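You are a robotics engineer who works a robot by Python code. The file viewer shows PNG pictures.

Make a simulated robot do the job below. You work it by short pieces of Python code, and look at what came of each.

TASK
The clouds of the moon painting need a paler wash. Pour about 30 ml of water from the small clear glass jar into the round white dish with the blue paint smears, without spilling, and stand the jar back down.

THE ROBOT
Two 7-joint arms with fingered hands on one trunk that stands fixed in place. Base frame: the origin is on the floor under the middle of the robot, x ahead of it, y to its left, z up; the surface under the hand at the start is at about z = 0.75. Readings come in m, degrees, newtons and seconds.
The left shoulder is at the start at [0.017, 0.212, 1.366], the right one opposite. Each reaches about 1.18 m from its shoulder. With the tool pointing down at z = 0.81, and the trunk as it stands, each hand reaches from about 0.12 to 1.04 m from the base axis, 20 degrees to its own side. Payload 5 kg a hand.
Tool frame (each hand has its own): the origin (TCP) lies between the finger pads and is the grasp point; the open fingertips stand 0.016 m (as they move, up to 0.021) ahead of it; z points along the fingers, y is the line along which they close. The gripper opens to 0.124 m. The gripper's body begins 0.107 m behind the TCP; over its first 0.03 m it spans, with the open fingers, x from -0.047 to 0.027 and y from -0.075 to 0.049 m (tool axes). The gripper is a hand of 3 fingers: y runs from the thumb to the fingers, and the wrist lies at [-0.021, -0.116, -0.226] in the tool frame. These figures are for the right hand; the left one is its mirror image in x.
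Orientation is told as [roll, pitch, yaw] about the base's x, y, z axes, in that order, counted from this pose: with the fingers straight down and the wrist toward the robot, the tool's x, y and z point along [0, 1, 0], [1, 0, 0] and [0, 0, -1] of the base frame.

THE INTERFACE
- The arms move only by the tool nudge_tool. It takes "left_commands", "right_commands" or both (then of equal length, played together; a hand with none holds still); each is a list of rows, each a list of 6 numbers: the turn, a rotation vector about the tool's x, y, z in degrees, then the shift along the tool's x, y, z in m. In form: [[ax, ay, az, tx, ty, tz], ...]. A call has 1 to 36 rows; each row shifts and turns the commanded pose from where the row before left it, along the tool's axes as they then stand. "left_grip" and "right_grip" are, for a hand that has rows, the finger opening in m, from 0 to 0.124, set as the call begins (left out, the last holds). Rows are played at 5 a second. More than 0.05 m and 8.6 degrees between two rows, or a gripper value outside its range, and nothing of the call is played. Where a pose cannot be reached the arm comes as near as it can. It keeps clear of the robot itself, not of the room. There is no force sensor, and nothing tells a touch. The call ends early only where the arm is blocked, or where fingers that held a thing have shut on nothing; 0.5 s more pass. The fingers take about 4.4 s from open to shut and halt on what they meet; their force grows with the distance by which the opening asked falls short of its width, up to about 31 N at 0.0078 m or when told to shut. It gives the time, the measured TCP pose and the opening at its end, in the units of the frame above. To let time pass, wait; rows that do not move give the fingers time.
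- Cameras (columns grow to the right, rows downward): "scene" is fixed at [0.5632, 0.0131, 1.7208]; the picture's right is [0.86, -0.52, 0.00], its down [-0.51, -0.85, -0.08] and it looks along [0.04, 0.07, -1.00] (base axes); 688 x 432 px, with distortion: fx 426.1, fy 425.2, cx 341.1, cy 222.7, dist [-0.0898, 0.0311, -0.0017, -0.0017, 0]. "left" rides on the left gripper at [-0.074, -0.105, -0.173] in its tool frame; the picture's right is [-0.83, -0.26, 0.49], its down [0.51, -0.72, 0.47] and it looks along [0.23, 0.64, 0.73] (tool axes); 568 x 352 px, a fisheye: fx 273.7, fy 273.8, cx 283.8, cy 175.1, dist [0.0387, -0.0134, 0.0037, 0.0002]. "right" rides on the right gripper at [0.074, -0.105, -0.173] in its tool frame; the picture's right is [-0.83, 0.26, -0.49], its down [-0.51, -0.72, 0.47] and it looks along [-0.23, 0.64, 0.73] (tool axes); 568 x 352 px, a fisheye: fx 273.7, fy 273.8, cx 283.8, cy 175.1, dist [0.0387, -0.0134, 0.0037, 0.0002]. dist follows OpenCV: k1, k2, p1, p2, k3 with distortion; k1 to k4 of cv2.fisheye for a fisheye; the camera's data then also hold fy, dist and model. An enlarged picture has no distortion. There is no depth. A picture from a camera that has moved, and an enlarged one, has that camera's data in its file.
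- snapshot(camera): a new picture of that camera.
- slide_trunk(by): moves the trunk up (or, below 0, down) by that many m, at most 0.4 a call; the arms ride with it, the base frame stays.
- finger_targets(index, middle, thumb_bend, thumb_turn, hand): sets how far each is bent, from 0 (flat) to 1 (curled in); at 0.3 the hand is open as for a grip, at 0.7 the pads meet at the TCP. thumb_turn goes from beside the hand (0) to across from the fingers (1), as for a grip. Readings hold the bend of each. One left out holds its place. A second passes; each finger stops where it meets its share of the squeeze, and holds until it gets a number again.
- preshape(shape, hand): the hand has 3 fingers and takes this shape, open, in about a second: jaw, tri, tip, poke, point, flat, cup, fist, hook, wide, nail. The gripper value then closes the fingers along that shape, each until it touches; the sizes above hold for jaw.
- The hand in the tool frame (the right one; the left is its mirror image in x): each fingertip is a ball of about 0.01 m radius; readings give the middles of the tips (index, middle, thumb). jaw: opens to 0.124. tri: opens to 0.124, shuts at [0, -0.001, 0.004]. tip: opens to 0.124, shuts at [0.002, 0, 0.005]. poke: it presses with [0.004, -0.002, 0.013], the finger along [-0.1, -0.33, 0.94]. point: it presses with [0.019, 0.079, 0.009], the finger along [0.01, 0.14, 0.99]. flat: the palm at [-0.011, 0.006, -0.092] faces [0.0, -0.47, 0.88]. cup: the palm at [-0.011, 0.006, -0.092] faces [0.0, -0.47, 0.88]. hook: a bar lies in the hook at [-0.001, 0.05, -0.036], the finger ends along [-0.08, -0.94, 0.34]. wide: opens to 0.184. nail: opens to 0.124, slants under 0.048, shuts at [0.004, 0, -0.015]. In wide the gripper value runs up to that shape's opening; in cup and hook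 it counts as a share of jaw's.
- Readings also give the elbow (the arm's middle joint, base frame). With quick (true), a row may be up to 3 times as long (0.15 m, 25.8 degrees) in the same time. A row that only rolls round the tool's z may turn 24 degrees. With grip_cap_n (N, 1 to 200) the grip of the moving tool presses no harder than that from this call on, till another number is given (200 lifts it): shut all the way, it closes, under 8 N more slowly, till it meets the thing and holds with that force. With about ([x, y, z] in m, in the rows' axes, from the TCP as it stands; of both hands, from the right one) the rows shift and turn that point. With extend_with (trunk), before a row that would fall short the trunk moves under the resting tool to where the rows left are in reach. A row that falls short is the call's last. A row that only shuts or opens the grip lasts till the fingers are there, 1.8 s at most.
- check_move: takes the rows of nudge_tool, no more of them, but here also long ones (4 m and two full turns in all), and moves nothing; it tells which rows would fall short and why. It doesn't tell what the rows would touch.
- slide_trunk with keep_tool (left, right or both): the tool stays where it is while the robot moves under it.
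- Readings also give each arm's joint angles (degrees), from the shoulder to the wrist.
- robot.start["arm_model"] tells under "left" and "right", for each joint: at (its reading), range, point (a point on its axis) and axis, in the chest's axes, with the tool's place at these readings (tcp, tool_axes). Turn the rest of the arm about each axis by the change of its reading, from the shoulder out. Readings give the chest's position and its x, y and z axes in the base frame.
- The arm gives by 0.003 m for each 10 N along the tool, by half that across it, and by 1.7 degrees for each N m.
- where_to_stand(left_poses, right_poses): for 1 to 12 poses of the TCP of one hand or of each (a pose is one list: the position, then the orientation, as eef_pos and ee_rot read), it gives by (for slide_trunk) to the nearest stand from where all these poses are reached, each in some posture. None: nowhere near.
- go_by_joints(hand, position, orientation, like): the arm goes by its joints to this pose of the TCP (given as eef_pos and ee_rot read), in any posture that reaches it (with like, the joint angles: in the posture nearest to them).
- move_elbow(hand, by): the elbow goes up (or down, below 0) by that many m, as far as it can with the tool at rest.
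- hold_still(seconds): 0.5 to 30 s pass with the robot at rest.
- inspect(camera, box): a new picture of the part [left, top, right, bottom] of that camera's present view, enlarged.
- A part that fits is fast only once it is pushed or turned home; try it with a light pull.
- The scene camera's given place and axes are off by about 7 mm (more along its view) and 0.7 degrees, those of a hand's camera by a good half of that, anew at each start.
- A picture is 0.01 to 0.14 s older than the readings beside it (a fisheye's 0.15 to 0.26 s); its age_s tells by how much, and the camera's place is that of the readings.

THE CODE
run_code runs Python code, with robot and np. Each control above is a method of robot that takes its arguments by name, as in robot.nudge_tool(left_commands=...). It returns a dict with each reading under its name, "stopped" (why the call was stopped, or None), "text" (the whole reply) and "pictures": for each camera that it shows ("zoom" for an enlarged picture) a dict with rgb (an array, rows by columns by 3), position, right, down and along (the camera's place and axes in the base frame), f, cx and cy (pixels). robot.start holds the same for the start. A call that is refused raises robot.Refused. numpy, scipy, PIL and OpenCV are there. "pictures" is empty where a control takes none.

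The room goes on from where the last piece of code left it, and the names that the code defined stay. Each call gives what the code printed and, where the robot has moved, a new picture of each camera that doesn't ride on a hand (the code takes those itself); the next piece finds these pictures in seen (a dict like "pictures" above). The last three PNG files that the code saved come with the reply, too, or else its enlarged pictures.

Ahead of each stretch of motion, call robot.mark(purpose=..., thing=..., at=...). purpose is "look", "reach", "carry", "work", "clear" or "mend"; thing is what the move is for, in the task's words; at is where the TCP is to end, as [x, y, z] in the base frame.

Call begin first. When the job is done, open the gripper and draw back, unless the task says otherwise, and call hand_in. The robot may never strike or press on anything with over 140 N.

Request:
begin()

```text
The code runs in /workdir/runs/start0.
time: 0.0
left_eef_pos: [0.618, 0.3391, 1.046]
left_ee_rot: [-0.1, 0.0, 0.1]
left_finger_gap: 0.1236
left_shape: jaw
left_bend: [0.3, 0.3, 0.3, 0.97]
left_fingertips: [[-0.0088, 0.0715, 0.0038], [0.0164, 0.0708, 0.0053], [0.0008, -0.0727, 0.0014]]
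left_joint angles: [28.4, 37.7, -3.8, 121.1, 33.9, -94.4, 21.2]
left_elbow: [0.1677, 0.5028, 1.0147]
right_eef_pos: [0.5645, -0.2067, 1.0684]
right_ee_rot: [0.0, 0.0, 0.0]
right_finger_gap: 0.1236
right_shape: jaw
right_bend: [0.3, 0.3, 0.3, 0.97]
right_fingertips: [[0.0085, 0.07, 0.0034], [-0.0164, 0.072, 0.0045], [0.0006, -0.0716, 0.0019]]
right_joint angles: [36.4, 39.5, -22.8, 132.4, 30.8, -101.7, 41.6]
right_elbow: [0.2124, -0.5037, 1.0403]
trunk travel left (down, up): [-0.549, 0.015]
chest position: [-0.003, -0.0002, 1.3696]
chest axes: [[0.9838, -0.0002, -0.1792], [0.0002, 1.0, 0.0], [0.1792, 0.0, 0.9838]]
at 0 s; pictures: scene
```

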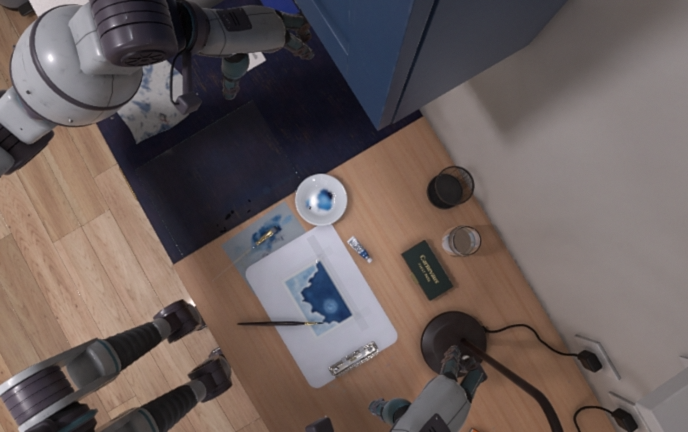

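```python
from PIL import Image
import cv2
print(robot.start.keys())
print(robot.start['arm_model'])
def save(p,name,s=1):
    im=Image.fromarray(p['rgb'])
    if s!=1: im=im.resize((int(im.width*s),int(im.height*s)),Image.LANCZOS)
    im.save(name)
S=robot.snapshot(camera='scene')
print({k:v for k,v in S['pictures']['scene'].items() if k!='rgb'})
save(S['pictures']['scene'],'s.png',2)
L=robot.snapshot(camera='left');R=robot.snapshot(camera='right')
save(L['pictures']['left'],'l.png',2);save(R['pictures']['right'],'r.png',2)
print({k:v for k,v in R['pictures']['right'].items() if k!='rgb'})
```

```text
dict_keys(['stopped', 'text', 'time', 'left_eef_pos', 'left_ee_rot', 'left_finger_gap', 'left_shape', 'left_bend', 'left_fingertips', 'left_joint angles', 'left_elbow', 'right_eef_pos', 'right_ee_rot', 'right_finger_gap', 'right_shape', 'right_bend', 'right_fingertips', 'right_joint angles', 'right_elbow', 'trunk travel left (down, up)', 'chest position', 'chest axes', 'pictures', 'arm_model'])
{'left': {'at': [28.4, 37.71, -3.82, 121.09, 33.89, -94.41, 21.24], 'range': [[-66.0, 170.0], [-23.0, 147.0], [-147.0, 147.0], [2.0, 144.0], [-164.0, 164.0], [-115.0, 115.0], [-172.0, 172.0]], 'point': [[0.02, 0.1279, 0.0], [0.02, 0.2117, 0.0], [0.074, 0.2995, -0.0999], [0.2322, 0.5024, -0.3172], [0.3415, 0.4693, -0.2266], [0.5138, 0.3608, -0.0058], [0.5543, 0.3608, -0.0431]], 'axis': [[0.0, -1.0, 0.0], [0.8796, 0.0, 0.4756], [-0.3763, -0.6117, 0.6959], [0.2316, -0.7894, -0.5686], [-0.5739, 0.3611, -0.7351], [-0.2458, -0.9321, -0.266], [-0.7348, 0.0002, 0.6783]], 'slides': [False, False, False, False, False, False, False], 'tcp': [0.6681, 0.3394, -0.207], 'tool_axes': [[0.0, 1.0, -0.0003], [0.9839, 0.0001, 0.1786], [0.1786, -0.0003, -0.9839]]}, 'right': {'at': [36.38, 39.46, -22.8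, 132.4, 30.82, -101.72, 41.55], 'range': [[-66.0, 170.0], [-23.0, 147.0], [-147.0, 147.0], [2.0, 144.0], [-164.0, 164.0], [-115.0, 115.0], [-172.0, 172.0]], 'point': [[0.02, -0.128, 0.0], [0.02, -0.2117, 0.0], [0.0857, -0.303, -0.0892], [0.2709, -0.5051, -0.2849], [0.3537, -0.4229, -0.1973], [0.4579, -0.2279, 0.0058], [0.4984, -0.2279, -0.0315]], 'axis': [[0.0, -1.0, 0.0], [-0.8051, 0.0, -0.5931], [0.4579, -0.6356, -0.6216], [-0.0355, -0.7117, 0.7016], [0.3473, 0.6495, 0.6764], [0.4496, -0.7483, 0.4877], [0.7352, 0.0, -0.6778]], 'slides': [False, False, False, False, False, False, False], 'tcp': [0.6123, -0.2065, -0.1953], 'tool_axes': [[0.0, 1.0, 0.0], [0.9838, 0.0, 0.1793], [0.1793, 0.0, -0.9838]]}}
{'position': array([0.5632, 0.0131, 1.7208]), 'right': array([ 0.8571, -0.5151,  0.    ]), 'down': array([-0.5136, -0.8547, -0.0758]), 'along': array([ 0.0391,  0.065 , -0.9971]), 'f': 426.1, 'cx': 341.1, 'cy': 222.7, 'fy': 425.2, 'dist': array([-0.0898,  0.0311, -0.0017, -0.0017,  0.    ]), 'model': 'radial', 'age_s': 0.077}
{'position': array([ 0.4597, -0.133 ,  1.2413]), 'right': array([ 0.2606, -0.8308,  0.4919]), 'down': array([-0.722, -0.506, -0.472]), 'along': array([ 0.641 , -0.2322, -0.7316]), 'f': 273.7, 'cx': 283.8, 'cy': 175.1, 'fy': 273.8, 'dist': array([ 0.0387, -0.0134,  0.0037,  0.0002]), 'model': 'fisheye', 'age_s': 0.215}
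at 0 s; pictures: s.png, l.png, r.png
```

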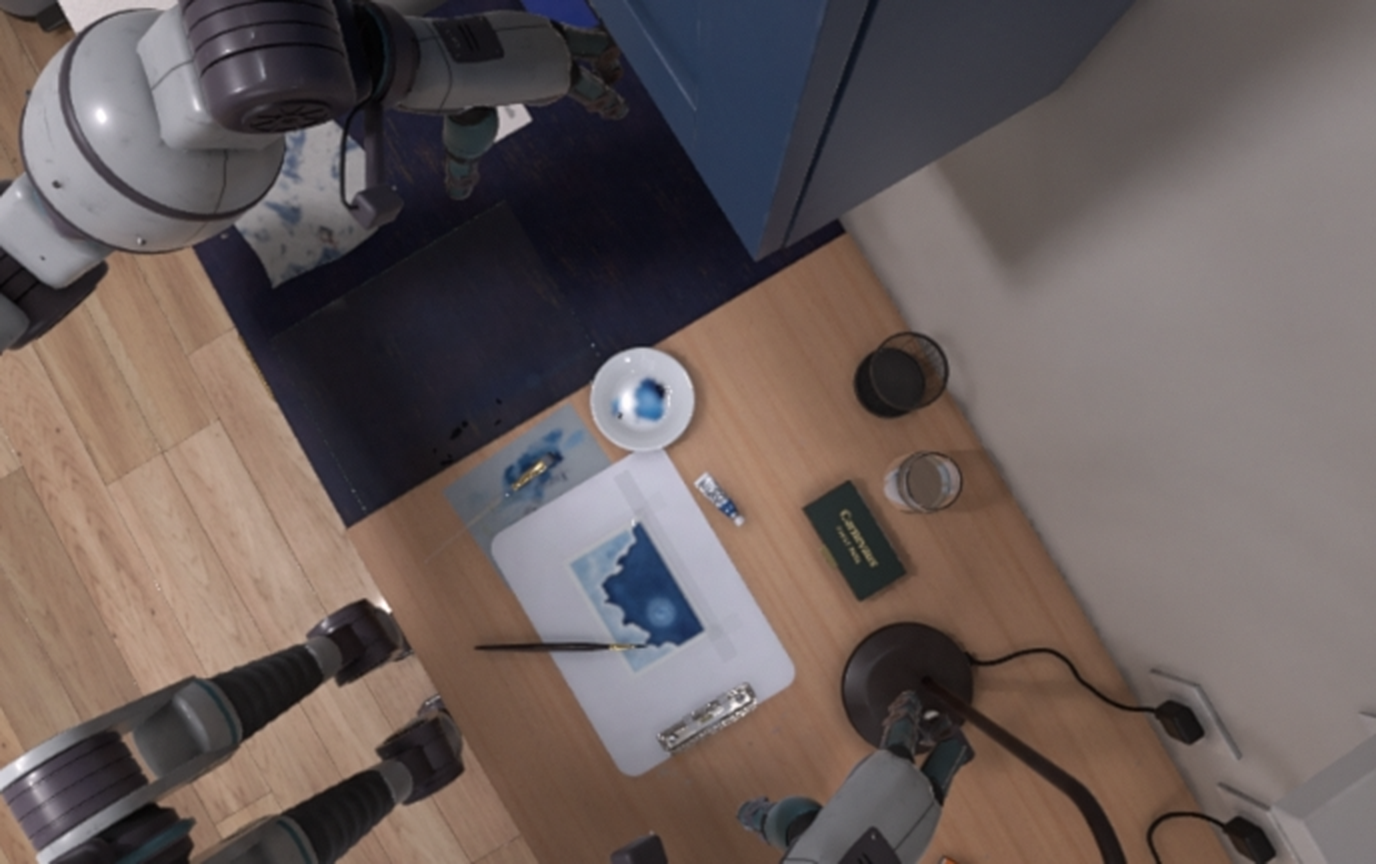

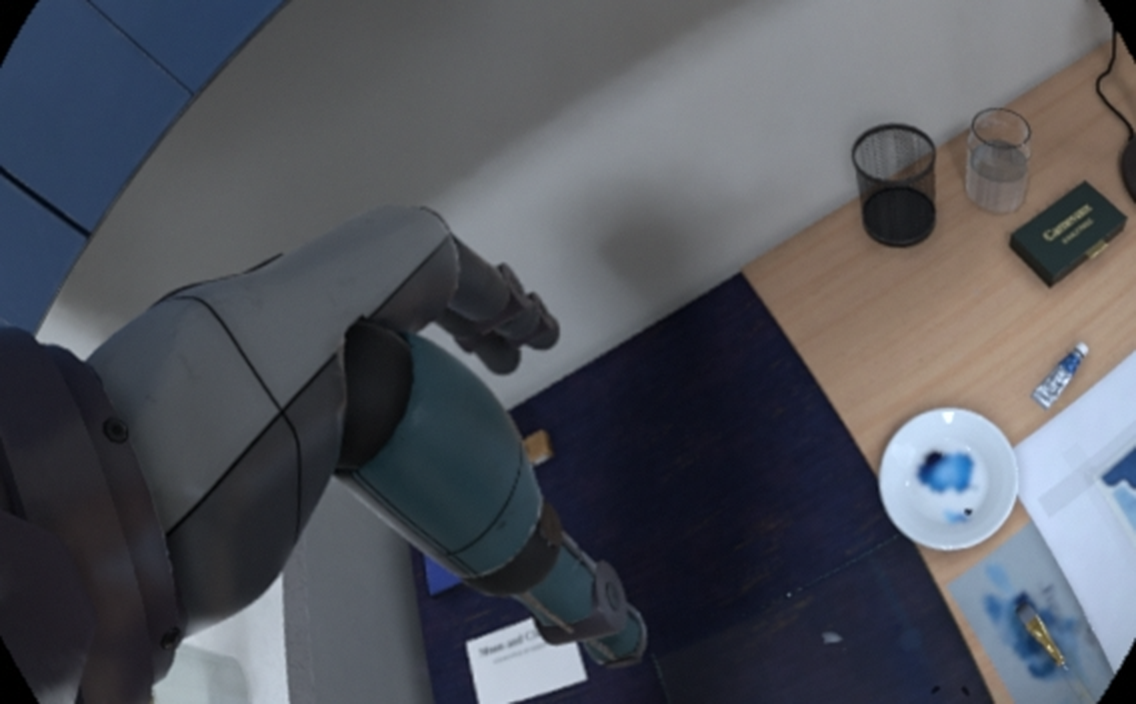

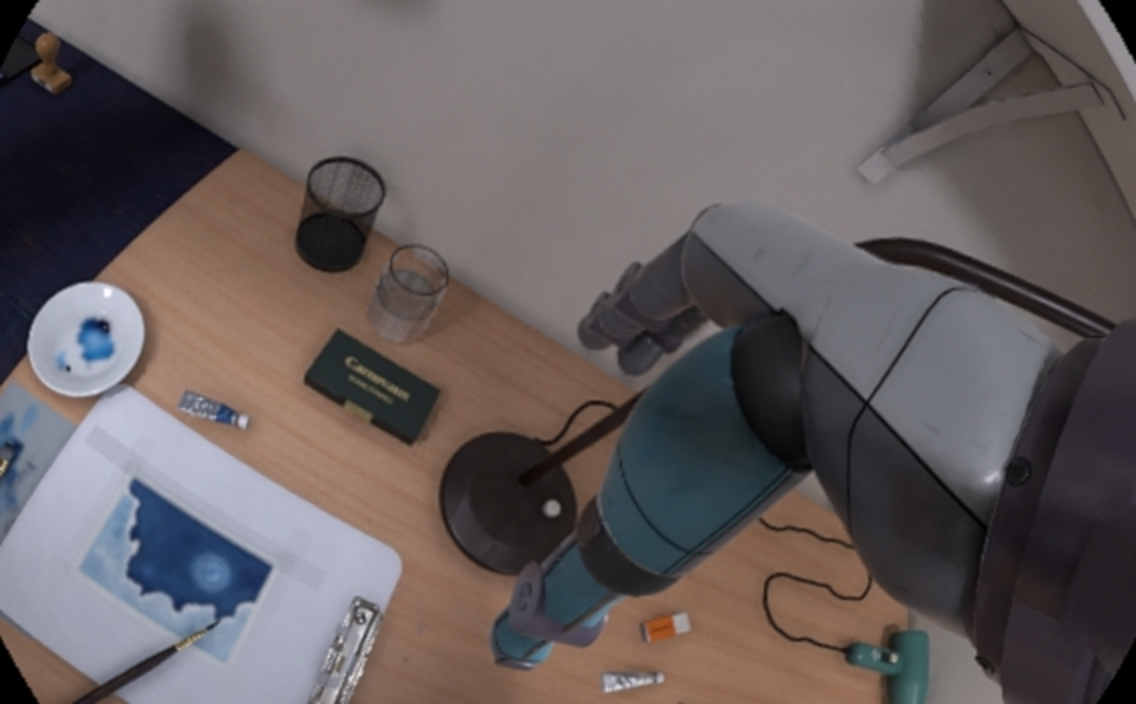

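```python
Zs=robot.inspect(camera='scene',box=[420,200,500,280])['pictures']['zoom']
Zl=robot.inspect(camera='left',box=[460,40,540,120])['pictures']['zoom']
Zr=robot.inspect(camera='right',box=[165,108,245,188])['pictures']['zoom']
for z,n in ((Zs,'zs'),(Zl,'zl'),(Zr,'zr')):
    print(z['rgb'].shape,{k:v for k,v in z.items() if k!='rgb'}); save(z,n+'.png',2)
```

```text
(433, 688, 3) {'position': array([0.5632, 0.0131, 1.7208]), 'right': array([ 0.8571, -0.5151,  0.    ]), 'down': array([-0.5136, -0.8547, -0.0758]), 'along': array([ 0.0391,  0.065 , -0.9971]), 'f': 2268.2, 'cx': -296.8, 'cy': 122.0, 'age_s': 0.077}
(568, 568, 3) {'position': array([0.5137, 0.2676, 1.2214]), 'right': array([-0.2617, -0.8305, -0.4917]), 'down': array([-0.722 ,  0.5065, -0.4714]), 'along': array([ 0.6406,  0.2316, -0.7322]), 'f': 794.4, 'cx': -594.3, 'cy': 682.9, 'age_s': 0.177}
(568, 568, 3) {'position': array([ 0.4597, -0.133 ,  1.2413]), 'right': array([ 0.2606, -0.8308,  0.4919]), 'down': array([-0.722, -0.506, -0.472]), 'along': array([ 0.641 , -0.2322, -0.7316]), 'f': 1740.7, 'cx': 816.4, 'cy': 470.9, 'age_s': 0.215}
at 0 s; pictures: zs.png, zl.png, zr.png
```

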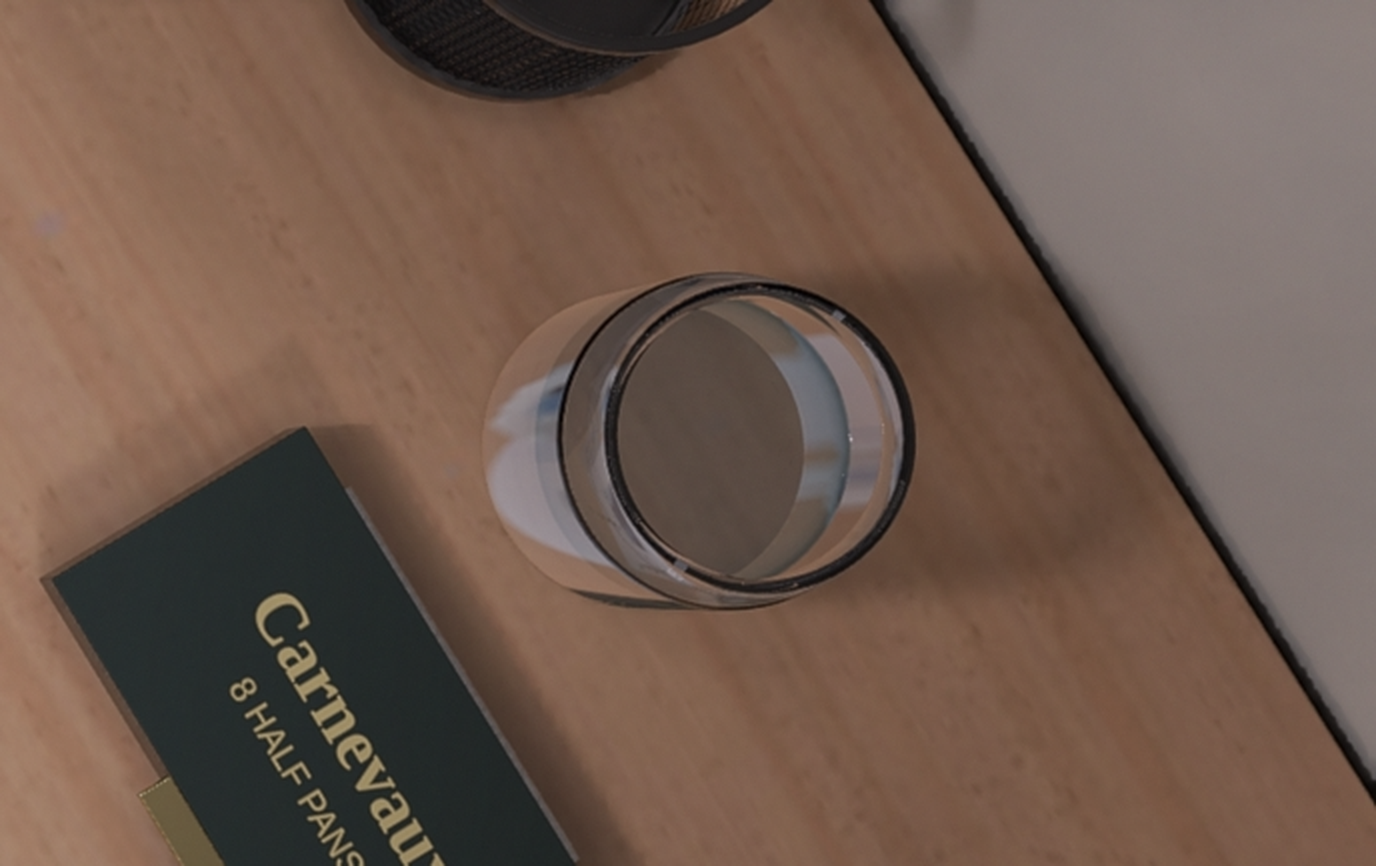

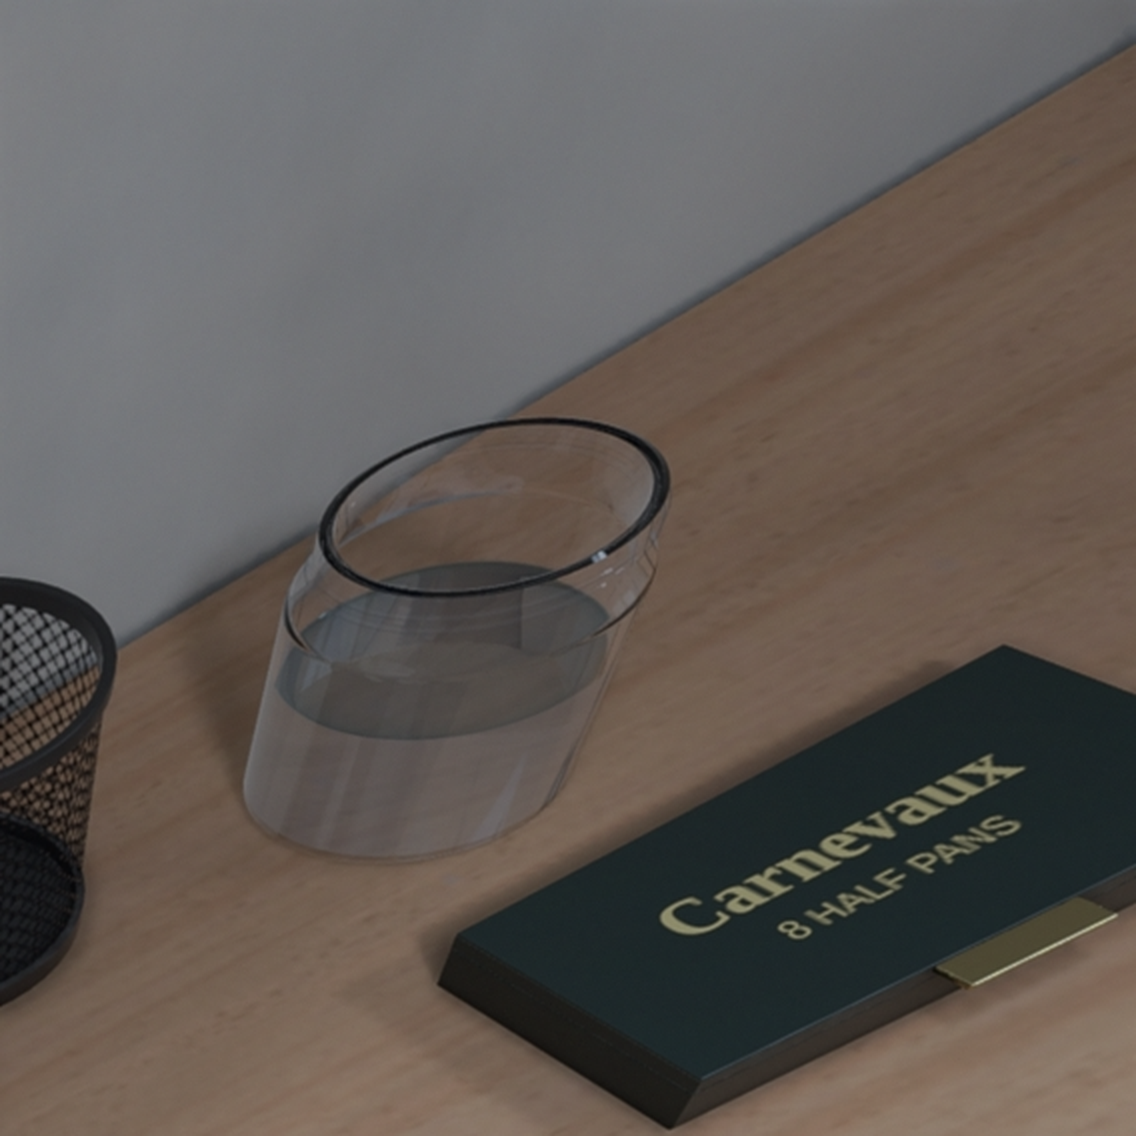

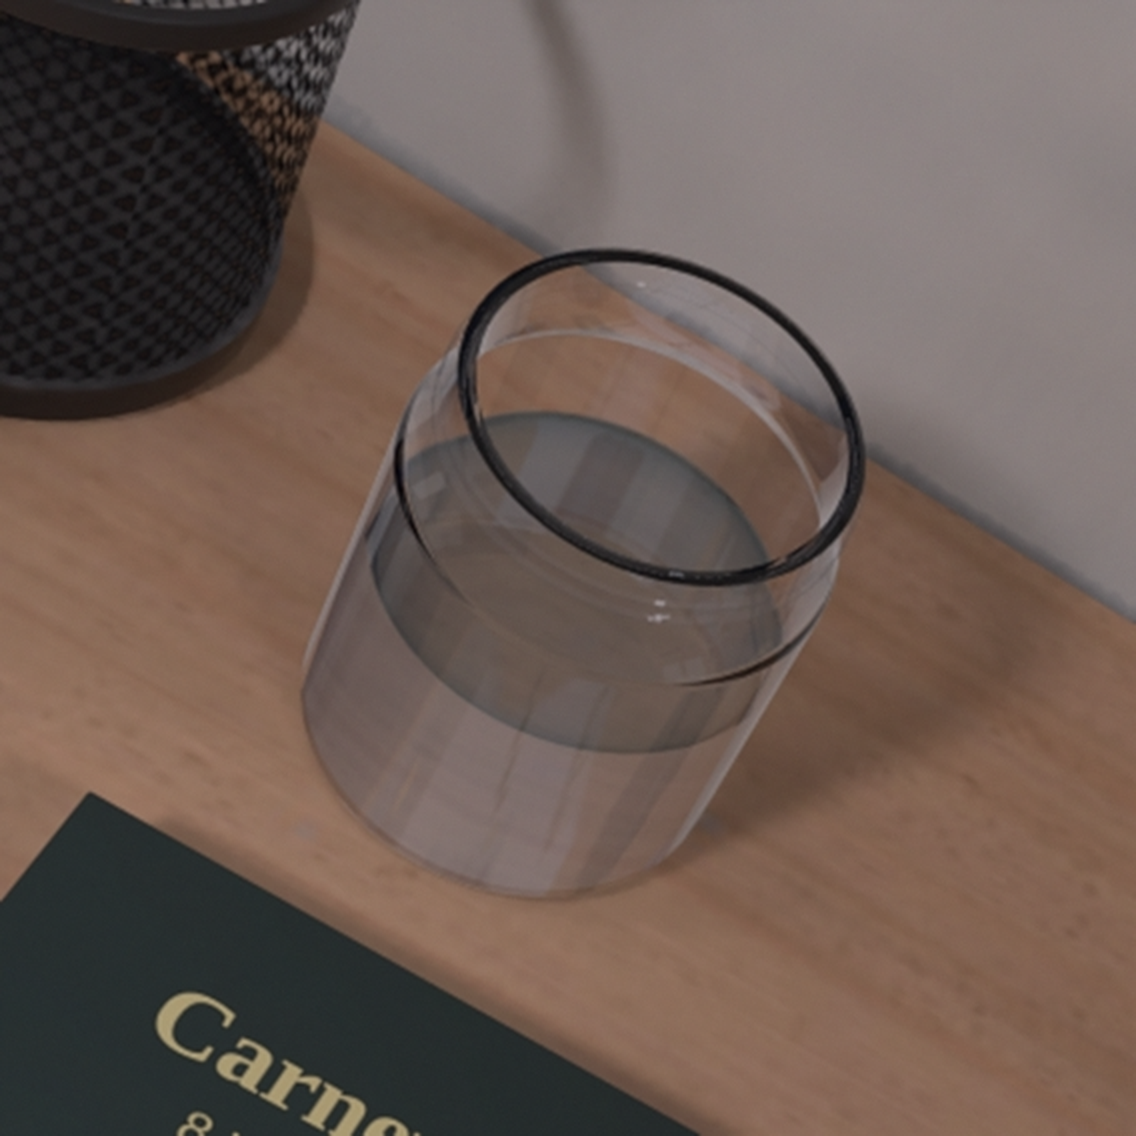

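```python
Ds=robot.inspect(camera='scene',box=[280,160,360,240])['pictures']['zoom']
Dl=robot.inspect(camera='left',box=[425,190,525,290])['pictures']['zoom']
Dr=robot.inspect(camera='right',box=[5,130,85,210])['pictures']['zoom']
for z,n in ((Ds,'ds'),(Dl,'dl'),(Dr,'dr')):
    print(z['rgb'].shape,{k:v for k,v in z.items() if k in('f','cx','cy')}); save(z,n+'.png',2)
```

```text
(433, 688, 3) {'f': 2297.7, 'cx': 457.9, 'cy': 339.5}
(568, 568, 3) {'f': 808.5, 'cx': -454.2, 'cy': 16.6}
(568, 568, 3) {'f': 837.2, 'cx': 1294.1, 'cy': 308.0}
at 0 s; pictures: ds.png, dl.png, dr.png
```

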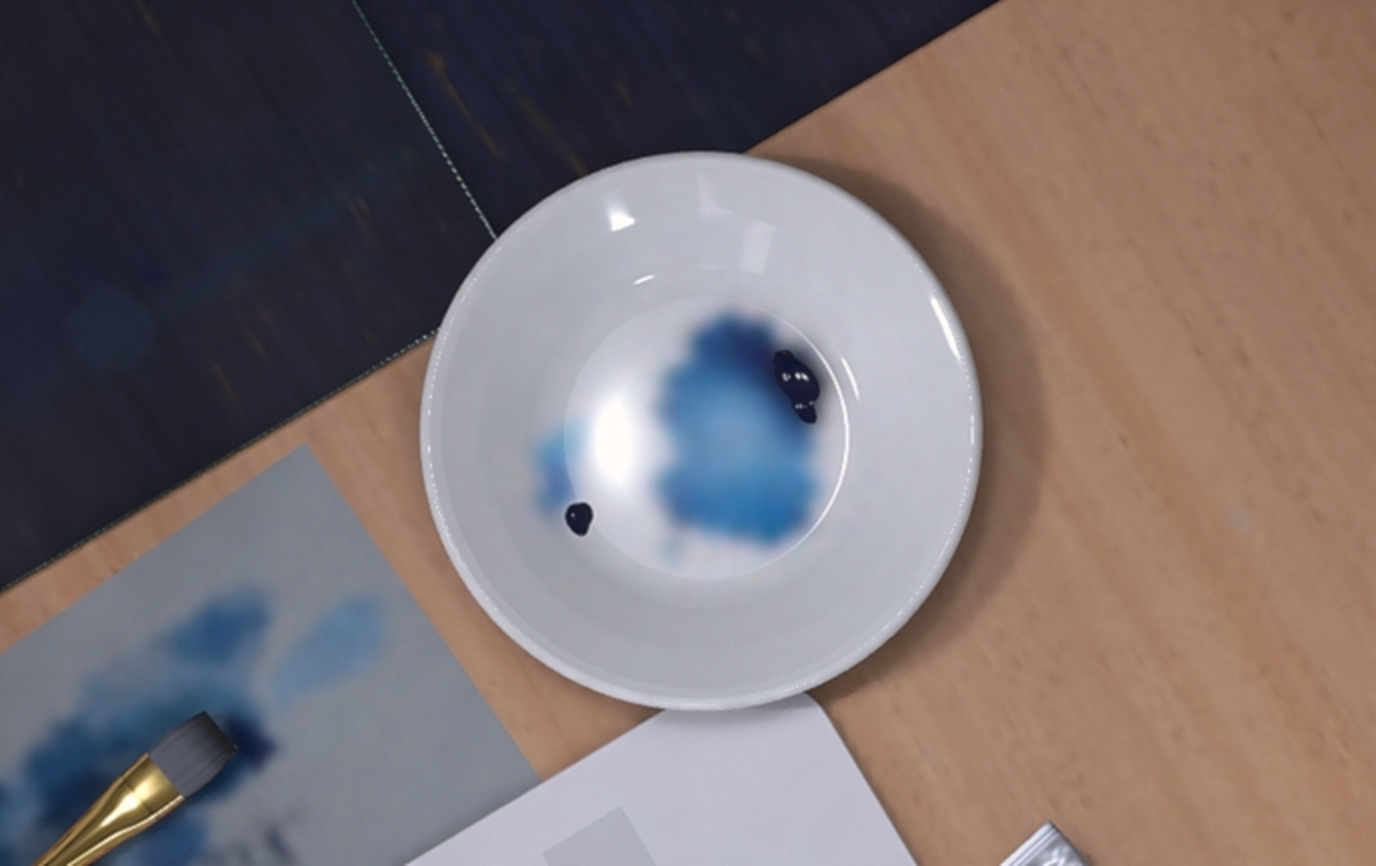

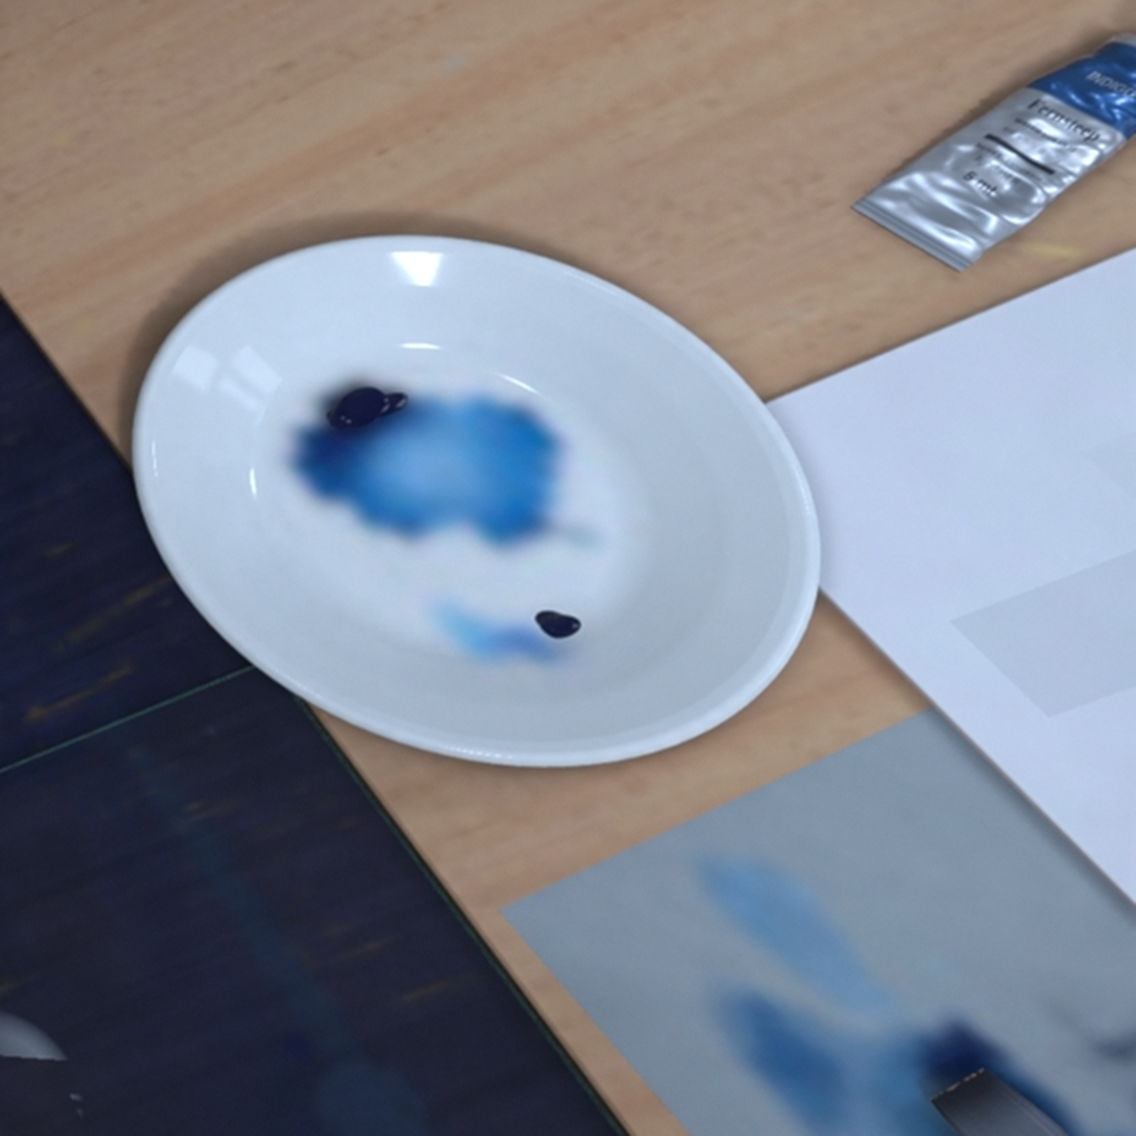

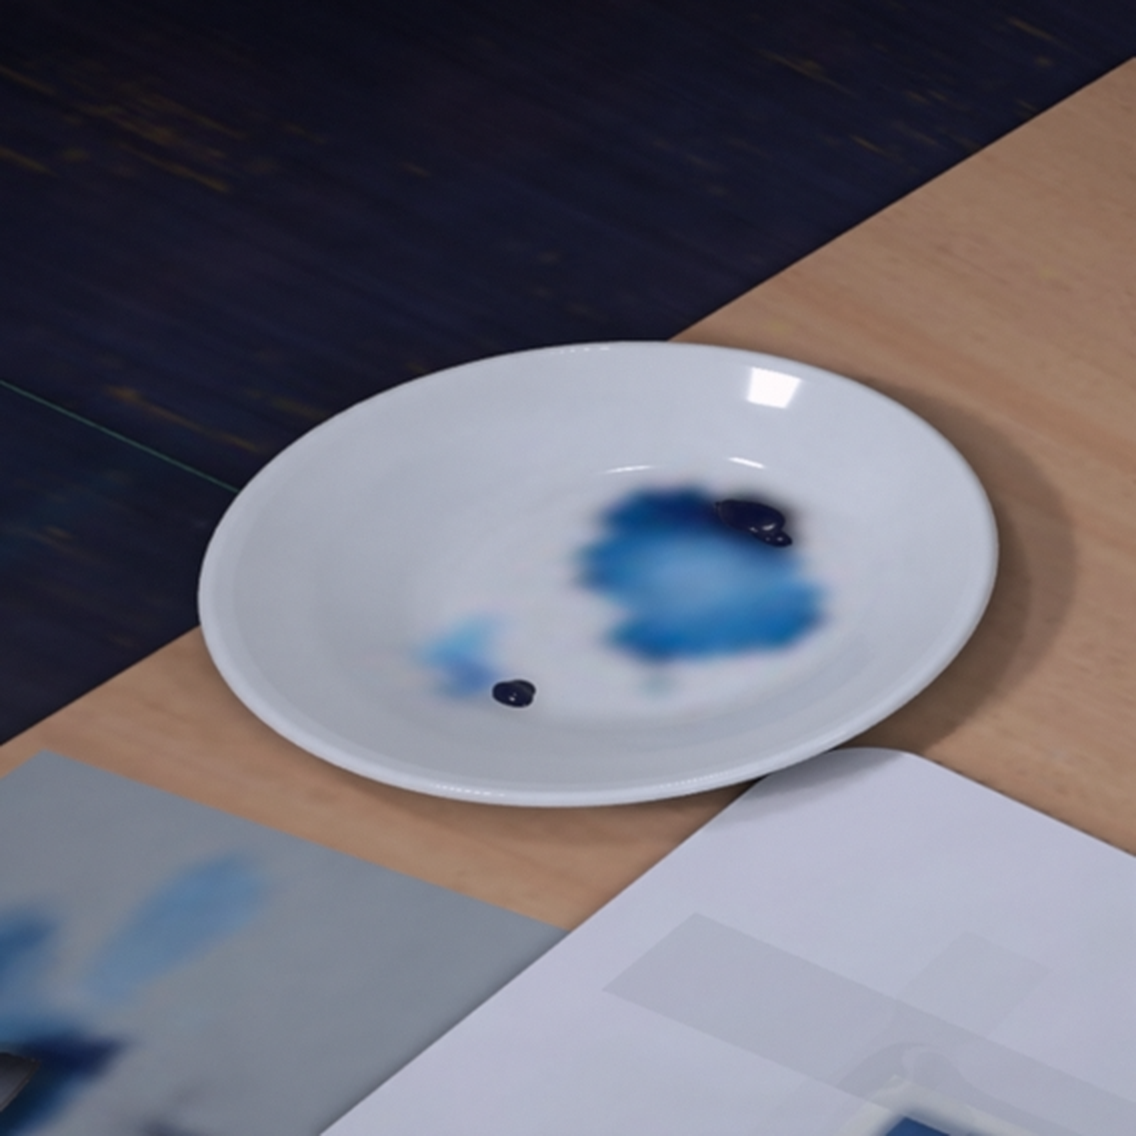

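```python
from scipy.spatial.transform import Rotation as Rot
from scipy.optimize import least_squares
def camR(p):
    M=np.array([p['right'],p['down'],p['along']],float).T
    U,_,Vt=np.linalg.svd(M); return U@Vt
def ray(p,u,v,s=1):
    u=(u+.5)/s-.5; v=(v+.5)/s-.5
    K=np.array([[p['f'],0,p['cx']],[0,p.get('fy',p['f']),p['cy']],[0,0,1.]])
    pt=np.array([[[u,v]]],float)
    m=p.get('model')
    if m=='fisheye': x=cv2.fisheye.undistortPoints(pt,K,np.array(p['dist'],float))[0,0]
    elif m=='radial': x=cv2.undistortPoints(pt,K,np.array(p['dist'],float))[0,0]
    else: x=[(u-p['cx'])/p['f'],(v-p['cy'])/p['f']]
    d=camR(p)@np.array([x[0],x[1],1.]); return np.array(p['position'],float),d/np.linalg.norm(d)
def proj(p,X,s=1):
    X=np.atleast_2d(X); c=(X-np.array(p['position']))@camR(p)
    m=p.get('model')
    if m=='fisheye':
        r=np.hypot(c[:,0],c[:,1]); th=np.arctan2(r,c[:,2]); k=p['dist']
        td=th*(1+k[0]*th**2+k[1]*th**4+k[2]*th**6+k[3]*th**8); x=c[:,0]/r*td; y=c[:,1]/r*td
    else:
        x=c[:,0]/c[:,2]; y=c[:,1]/c[:,2]
        if m=='radial':
            k1,k2,p1,p2,k3=p['dist']; r2=x*x+y*y; f=1+k1*r2+k2*r2**2+k3*r2**3
            x,y=x*f+2*p1*x*y+p2*(r2+2*x*x), y*f+p1*(r2+2*y*y)+2*p2*x*y
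    uv=np.c_[x*p['f']+p['cx'],y*p.get('fy',p['f'])+p['cy']]
    return (uv+.5)*s-.5
def tri(obs):
    A=np.zeros((3,3));b=np.zeros(3);rs=[ray(*o) for o in obs]
    for o,d in rs:
        M=np.eye(3)-np.outer(d,d);A+=M;b+=M@o
    X=np.linalg.solve(A,b)
    return X,[round(float(np.linalg.norm(np.cross(X-o,d))),4) for o,d in rs]
def onz(p,u,v,z,s=1):
    o,d=ray(p,u,v,s); return o+d*(z-o[2])/d[2]
np.set_printoptions(precision=4,suppress=True)
Ps,Pl,Pr=S['pictures']['scene'],L['pictures']['left'],R['pictures']['right']
for p in (Ps,Zs,Ds): p['cam']='s'
for p in (Pl,Zl,Dl): p['cam']='l'
for p in (Pr,Zr,Dr): p['cam']='r'
C={'blob':[(Ds,579,518,2),(Dl,557,624,2),(Dr,513,693,2)],
'bigblob':[(Ds,797,380,2),(Dl,362,406,2),(Dr,752,517,2)],
'grey':[(Ds,305,444,2),(Dl,501,911,2),(Dr,45,749,2)],
'tape':[(Ds,622,807,2),(Dl,950,621,2),(Dr,696,912,2)],
'tape2':[(Ds,542,852,2),(Dl,1051,717,2),(Dr,603,990,2)],
'box1':[(Zs,305,428,2),(Zl,458,936,2),(Zr,90,793,2)],
'box2':[(Zs,53,579,2),(Zl,700,1078,2)],
'fleck':[(Zs,450,470,2),(Zr,305,830,2)],
'tube':[(Ds,1051,822,2),(Dl,852,207,2)],
'rimc':[(Zs,760,437,2),(Zl,495,507,2),(Zr,662,416,2)],
'deskcorner':[(Ps,846,233,2),(Pl,742,273,2),(Pr,240,150,2)],
'cuptop':[(Ps,911,369,2),(Pl,894,153,2),(Pr,345,186,2)],
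'lampstem':[(Ps,927,684,2),(Pr,526,479,2)],
}
for k,o in C.items(): print(k,*tri(o))
```

```text
blob [0.5612 0.1468 0.7465] [0.005, 0.0032, 0.0022]
bigblob [0.6159 0.1477 0.7476] [0.0045, 0.003, 0.0019]
grey [0.5192 0.1914 0.7423] [0.0053, 0.0032, 0.0026]
tape [0.5373 0.0895 0.7432] [0.0052, 0.003, 0.0025]
tape2 [0.5178 0.0897 0.7433] [0.0049, 0.0028, 0.0024]
box1 [ 0.7466 -0.0525  0.7594] [0.0042, 0.0027, 0.0018]
box2 [ 0.685  -0.0544  0.7551] [0.0033, 0.0033]
fleck [ 0.7669 -0.079   0.7505] [0.001, 0.001]
tube [0.614  0.0372 0.7322] [0.0032, 0.0032]
rimc [ 0.8078 -0.0952  0.8306] [0.0033, 0.002, 0.0015]
deskcorner [0.9014 0.1972 0.7367] [0.0024, 0.002, 0.0012]
cuptop [0.8477 0.0186 0.8365] [0.0025, 0.0019, 0.001]
lampstem [ 0.6951 -0.2873  0.7788] [0.0033, 0.0033]
at 0 s; pictures: none, as the robot has not moved
```

```python
A1=robot.inspect(camera='scene',box=[340,270,600,432])['pictures']['zoom']
A2=robot.inspect(camera='scene',box=[170,0,430,160])['pictures']['zoom']
A3=robot.inspect(camera='right',box=[200,60,568,330])['pictures']['zoom']
A1['cam']='s';A2['cam']='s';A3['cam']='r'
R0=np.array([[0,1,0],[1,0,0],[0,0,-1.]]).T
def pose(r,h):
    return np.array(r[h+'_eef_pos'],float), Rot.from_euler('xyz',r[h+'_ee_rot'],degrees=True).as_matrix()@R0
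def draw(p,name,pts=[],curves=[],s=2):
    im=cv2.resize(p['rgb'],None,fx=s,fy=s,interpolation=cv2.INTER_CUBIC).copy()
    for X in pts:
        u=proj(p,X,s)[0]
        if abs(u).max()<1e4: cv2.circle(im,(int(round(u[0])),int(round(u[1]))),3,(255,0,0),-1)
    for c in curves:
        u=proj(p,c,s); cv2.polylines(im,[np.round(np.clip(u,-1e4,1e4)*16).astype(np.int32)],False,(0,255,0),1,cv2.LINE_AA,4)
    Image.fromarray(im).save(name)
tips=[]
for h in('left','right'):
    p,Rm=pose(S,h); tips+= [p+Rm@np.array(t) for t in S[h+'_fingertips']]
draw(A1,'a1.png',tips);draw(A2,'a2.png',tips);draw(A3,'a3.png',tips)
```

```text
Traceback (most recent call last):
  File "code5", line 19, in <module>
    p,Rm=pose(S,h); tips+= [p+Rm@np.array(t) for t in S[h+'_fingertips']]
         ~~~~^^^^^
  File "code5", line 8, in pose
    return np.array(r[h+'_eef_pos'],float), Rot.from_euler('xyz',r[h+'_ee_rot'],degrees=True).as_matrix()@R0
                    ~^^^^^^^^^^^^^^
KeyError: 'left_eef_pos'
at 0 s; pictures: 011_zoom.png, 012_zoom.png, 013_zoom.png
```

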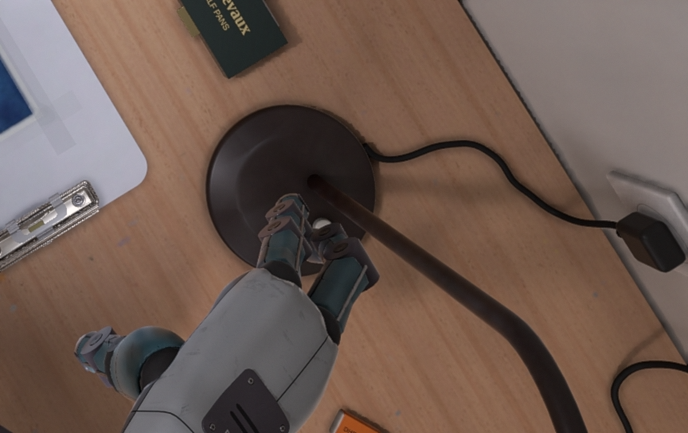

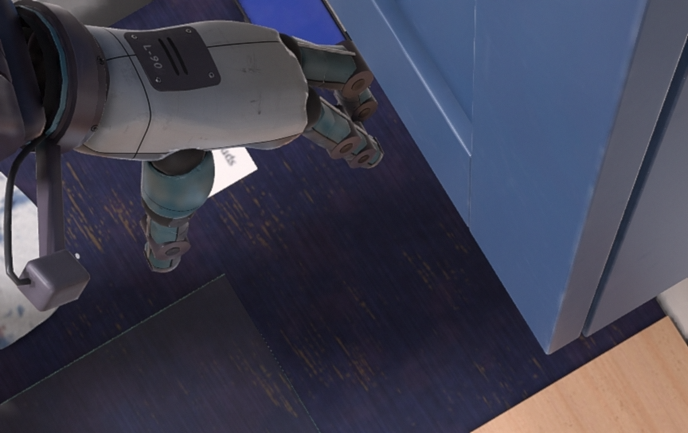

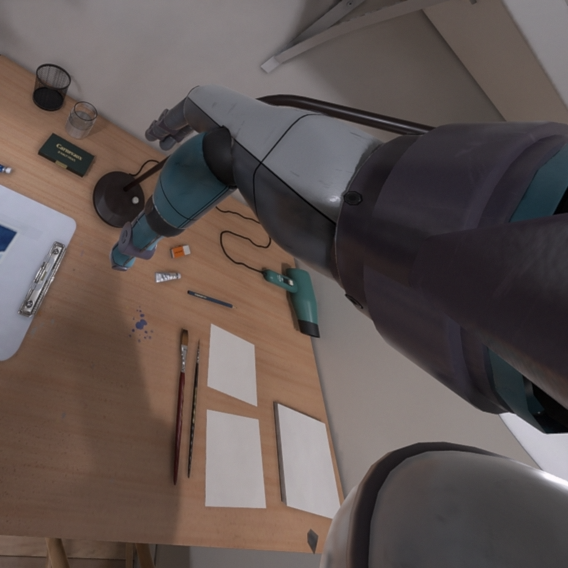

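```python
st=robot.start
tips=[]
for h in('left','right'):
    p,Rm=pose(st,h); tips+= [p+Rm@np.array(t) for t in st[h+'_fingertips']]
B1=robot.inspect(camera='left',box=[440,0,568,352])['pictures']['zoom']
B2=robot.inspect(camera='scene',box=[250,330,688,432])['pictures']['zoom']
B3=robot.inspect(camera='right',box=[400,0,568,352])['pictures']['zoom']
B1['cam']='l';B2['cam']='s';B3['cam']='r'
for z in(B1,B2,B3): print(z['rgb'].shape,{k:v for k,v in z.items() if k in('f','cx','cy')})
draw(B1,'a1.png',tips);draw(B2,'a2.png',tips);draw(B3,'a3.png',tips)
```

```text
(568, 568, 3) {'f': 132.5, 'cx': 283.8, 'cy': 283.8}
(433, 688, 3) {'f': 630.7, 'cx': 137.9, 'cy': 81.9}
(568, 568, 3) {'f': 132.5, 'cx': 283.8, 'cy': 283.8}
at 0 s; pictures: a1.png, a2.png, a3.png
```

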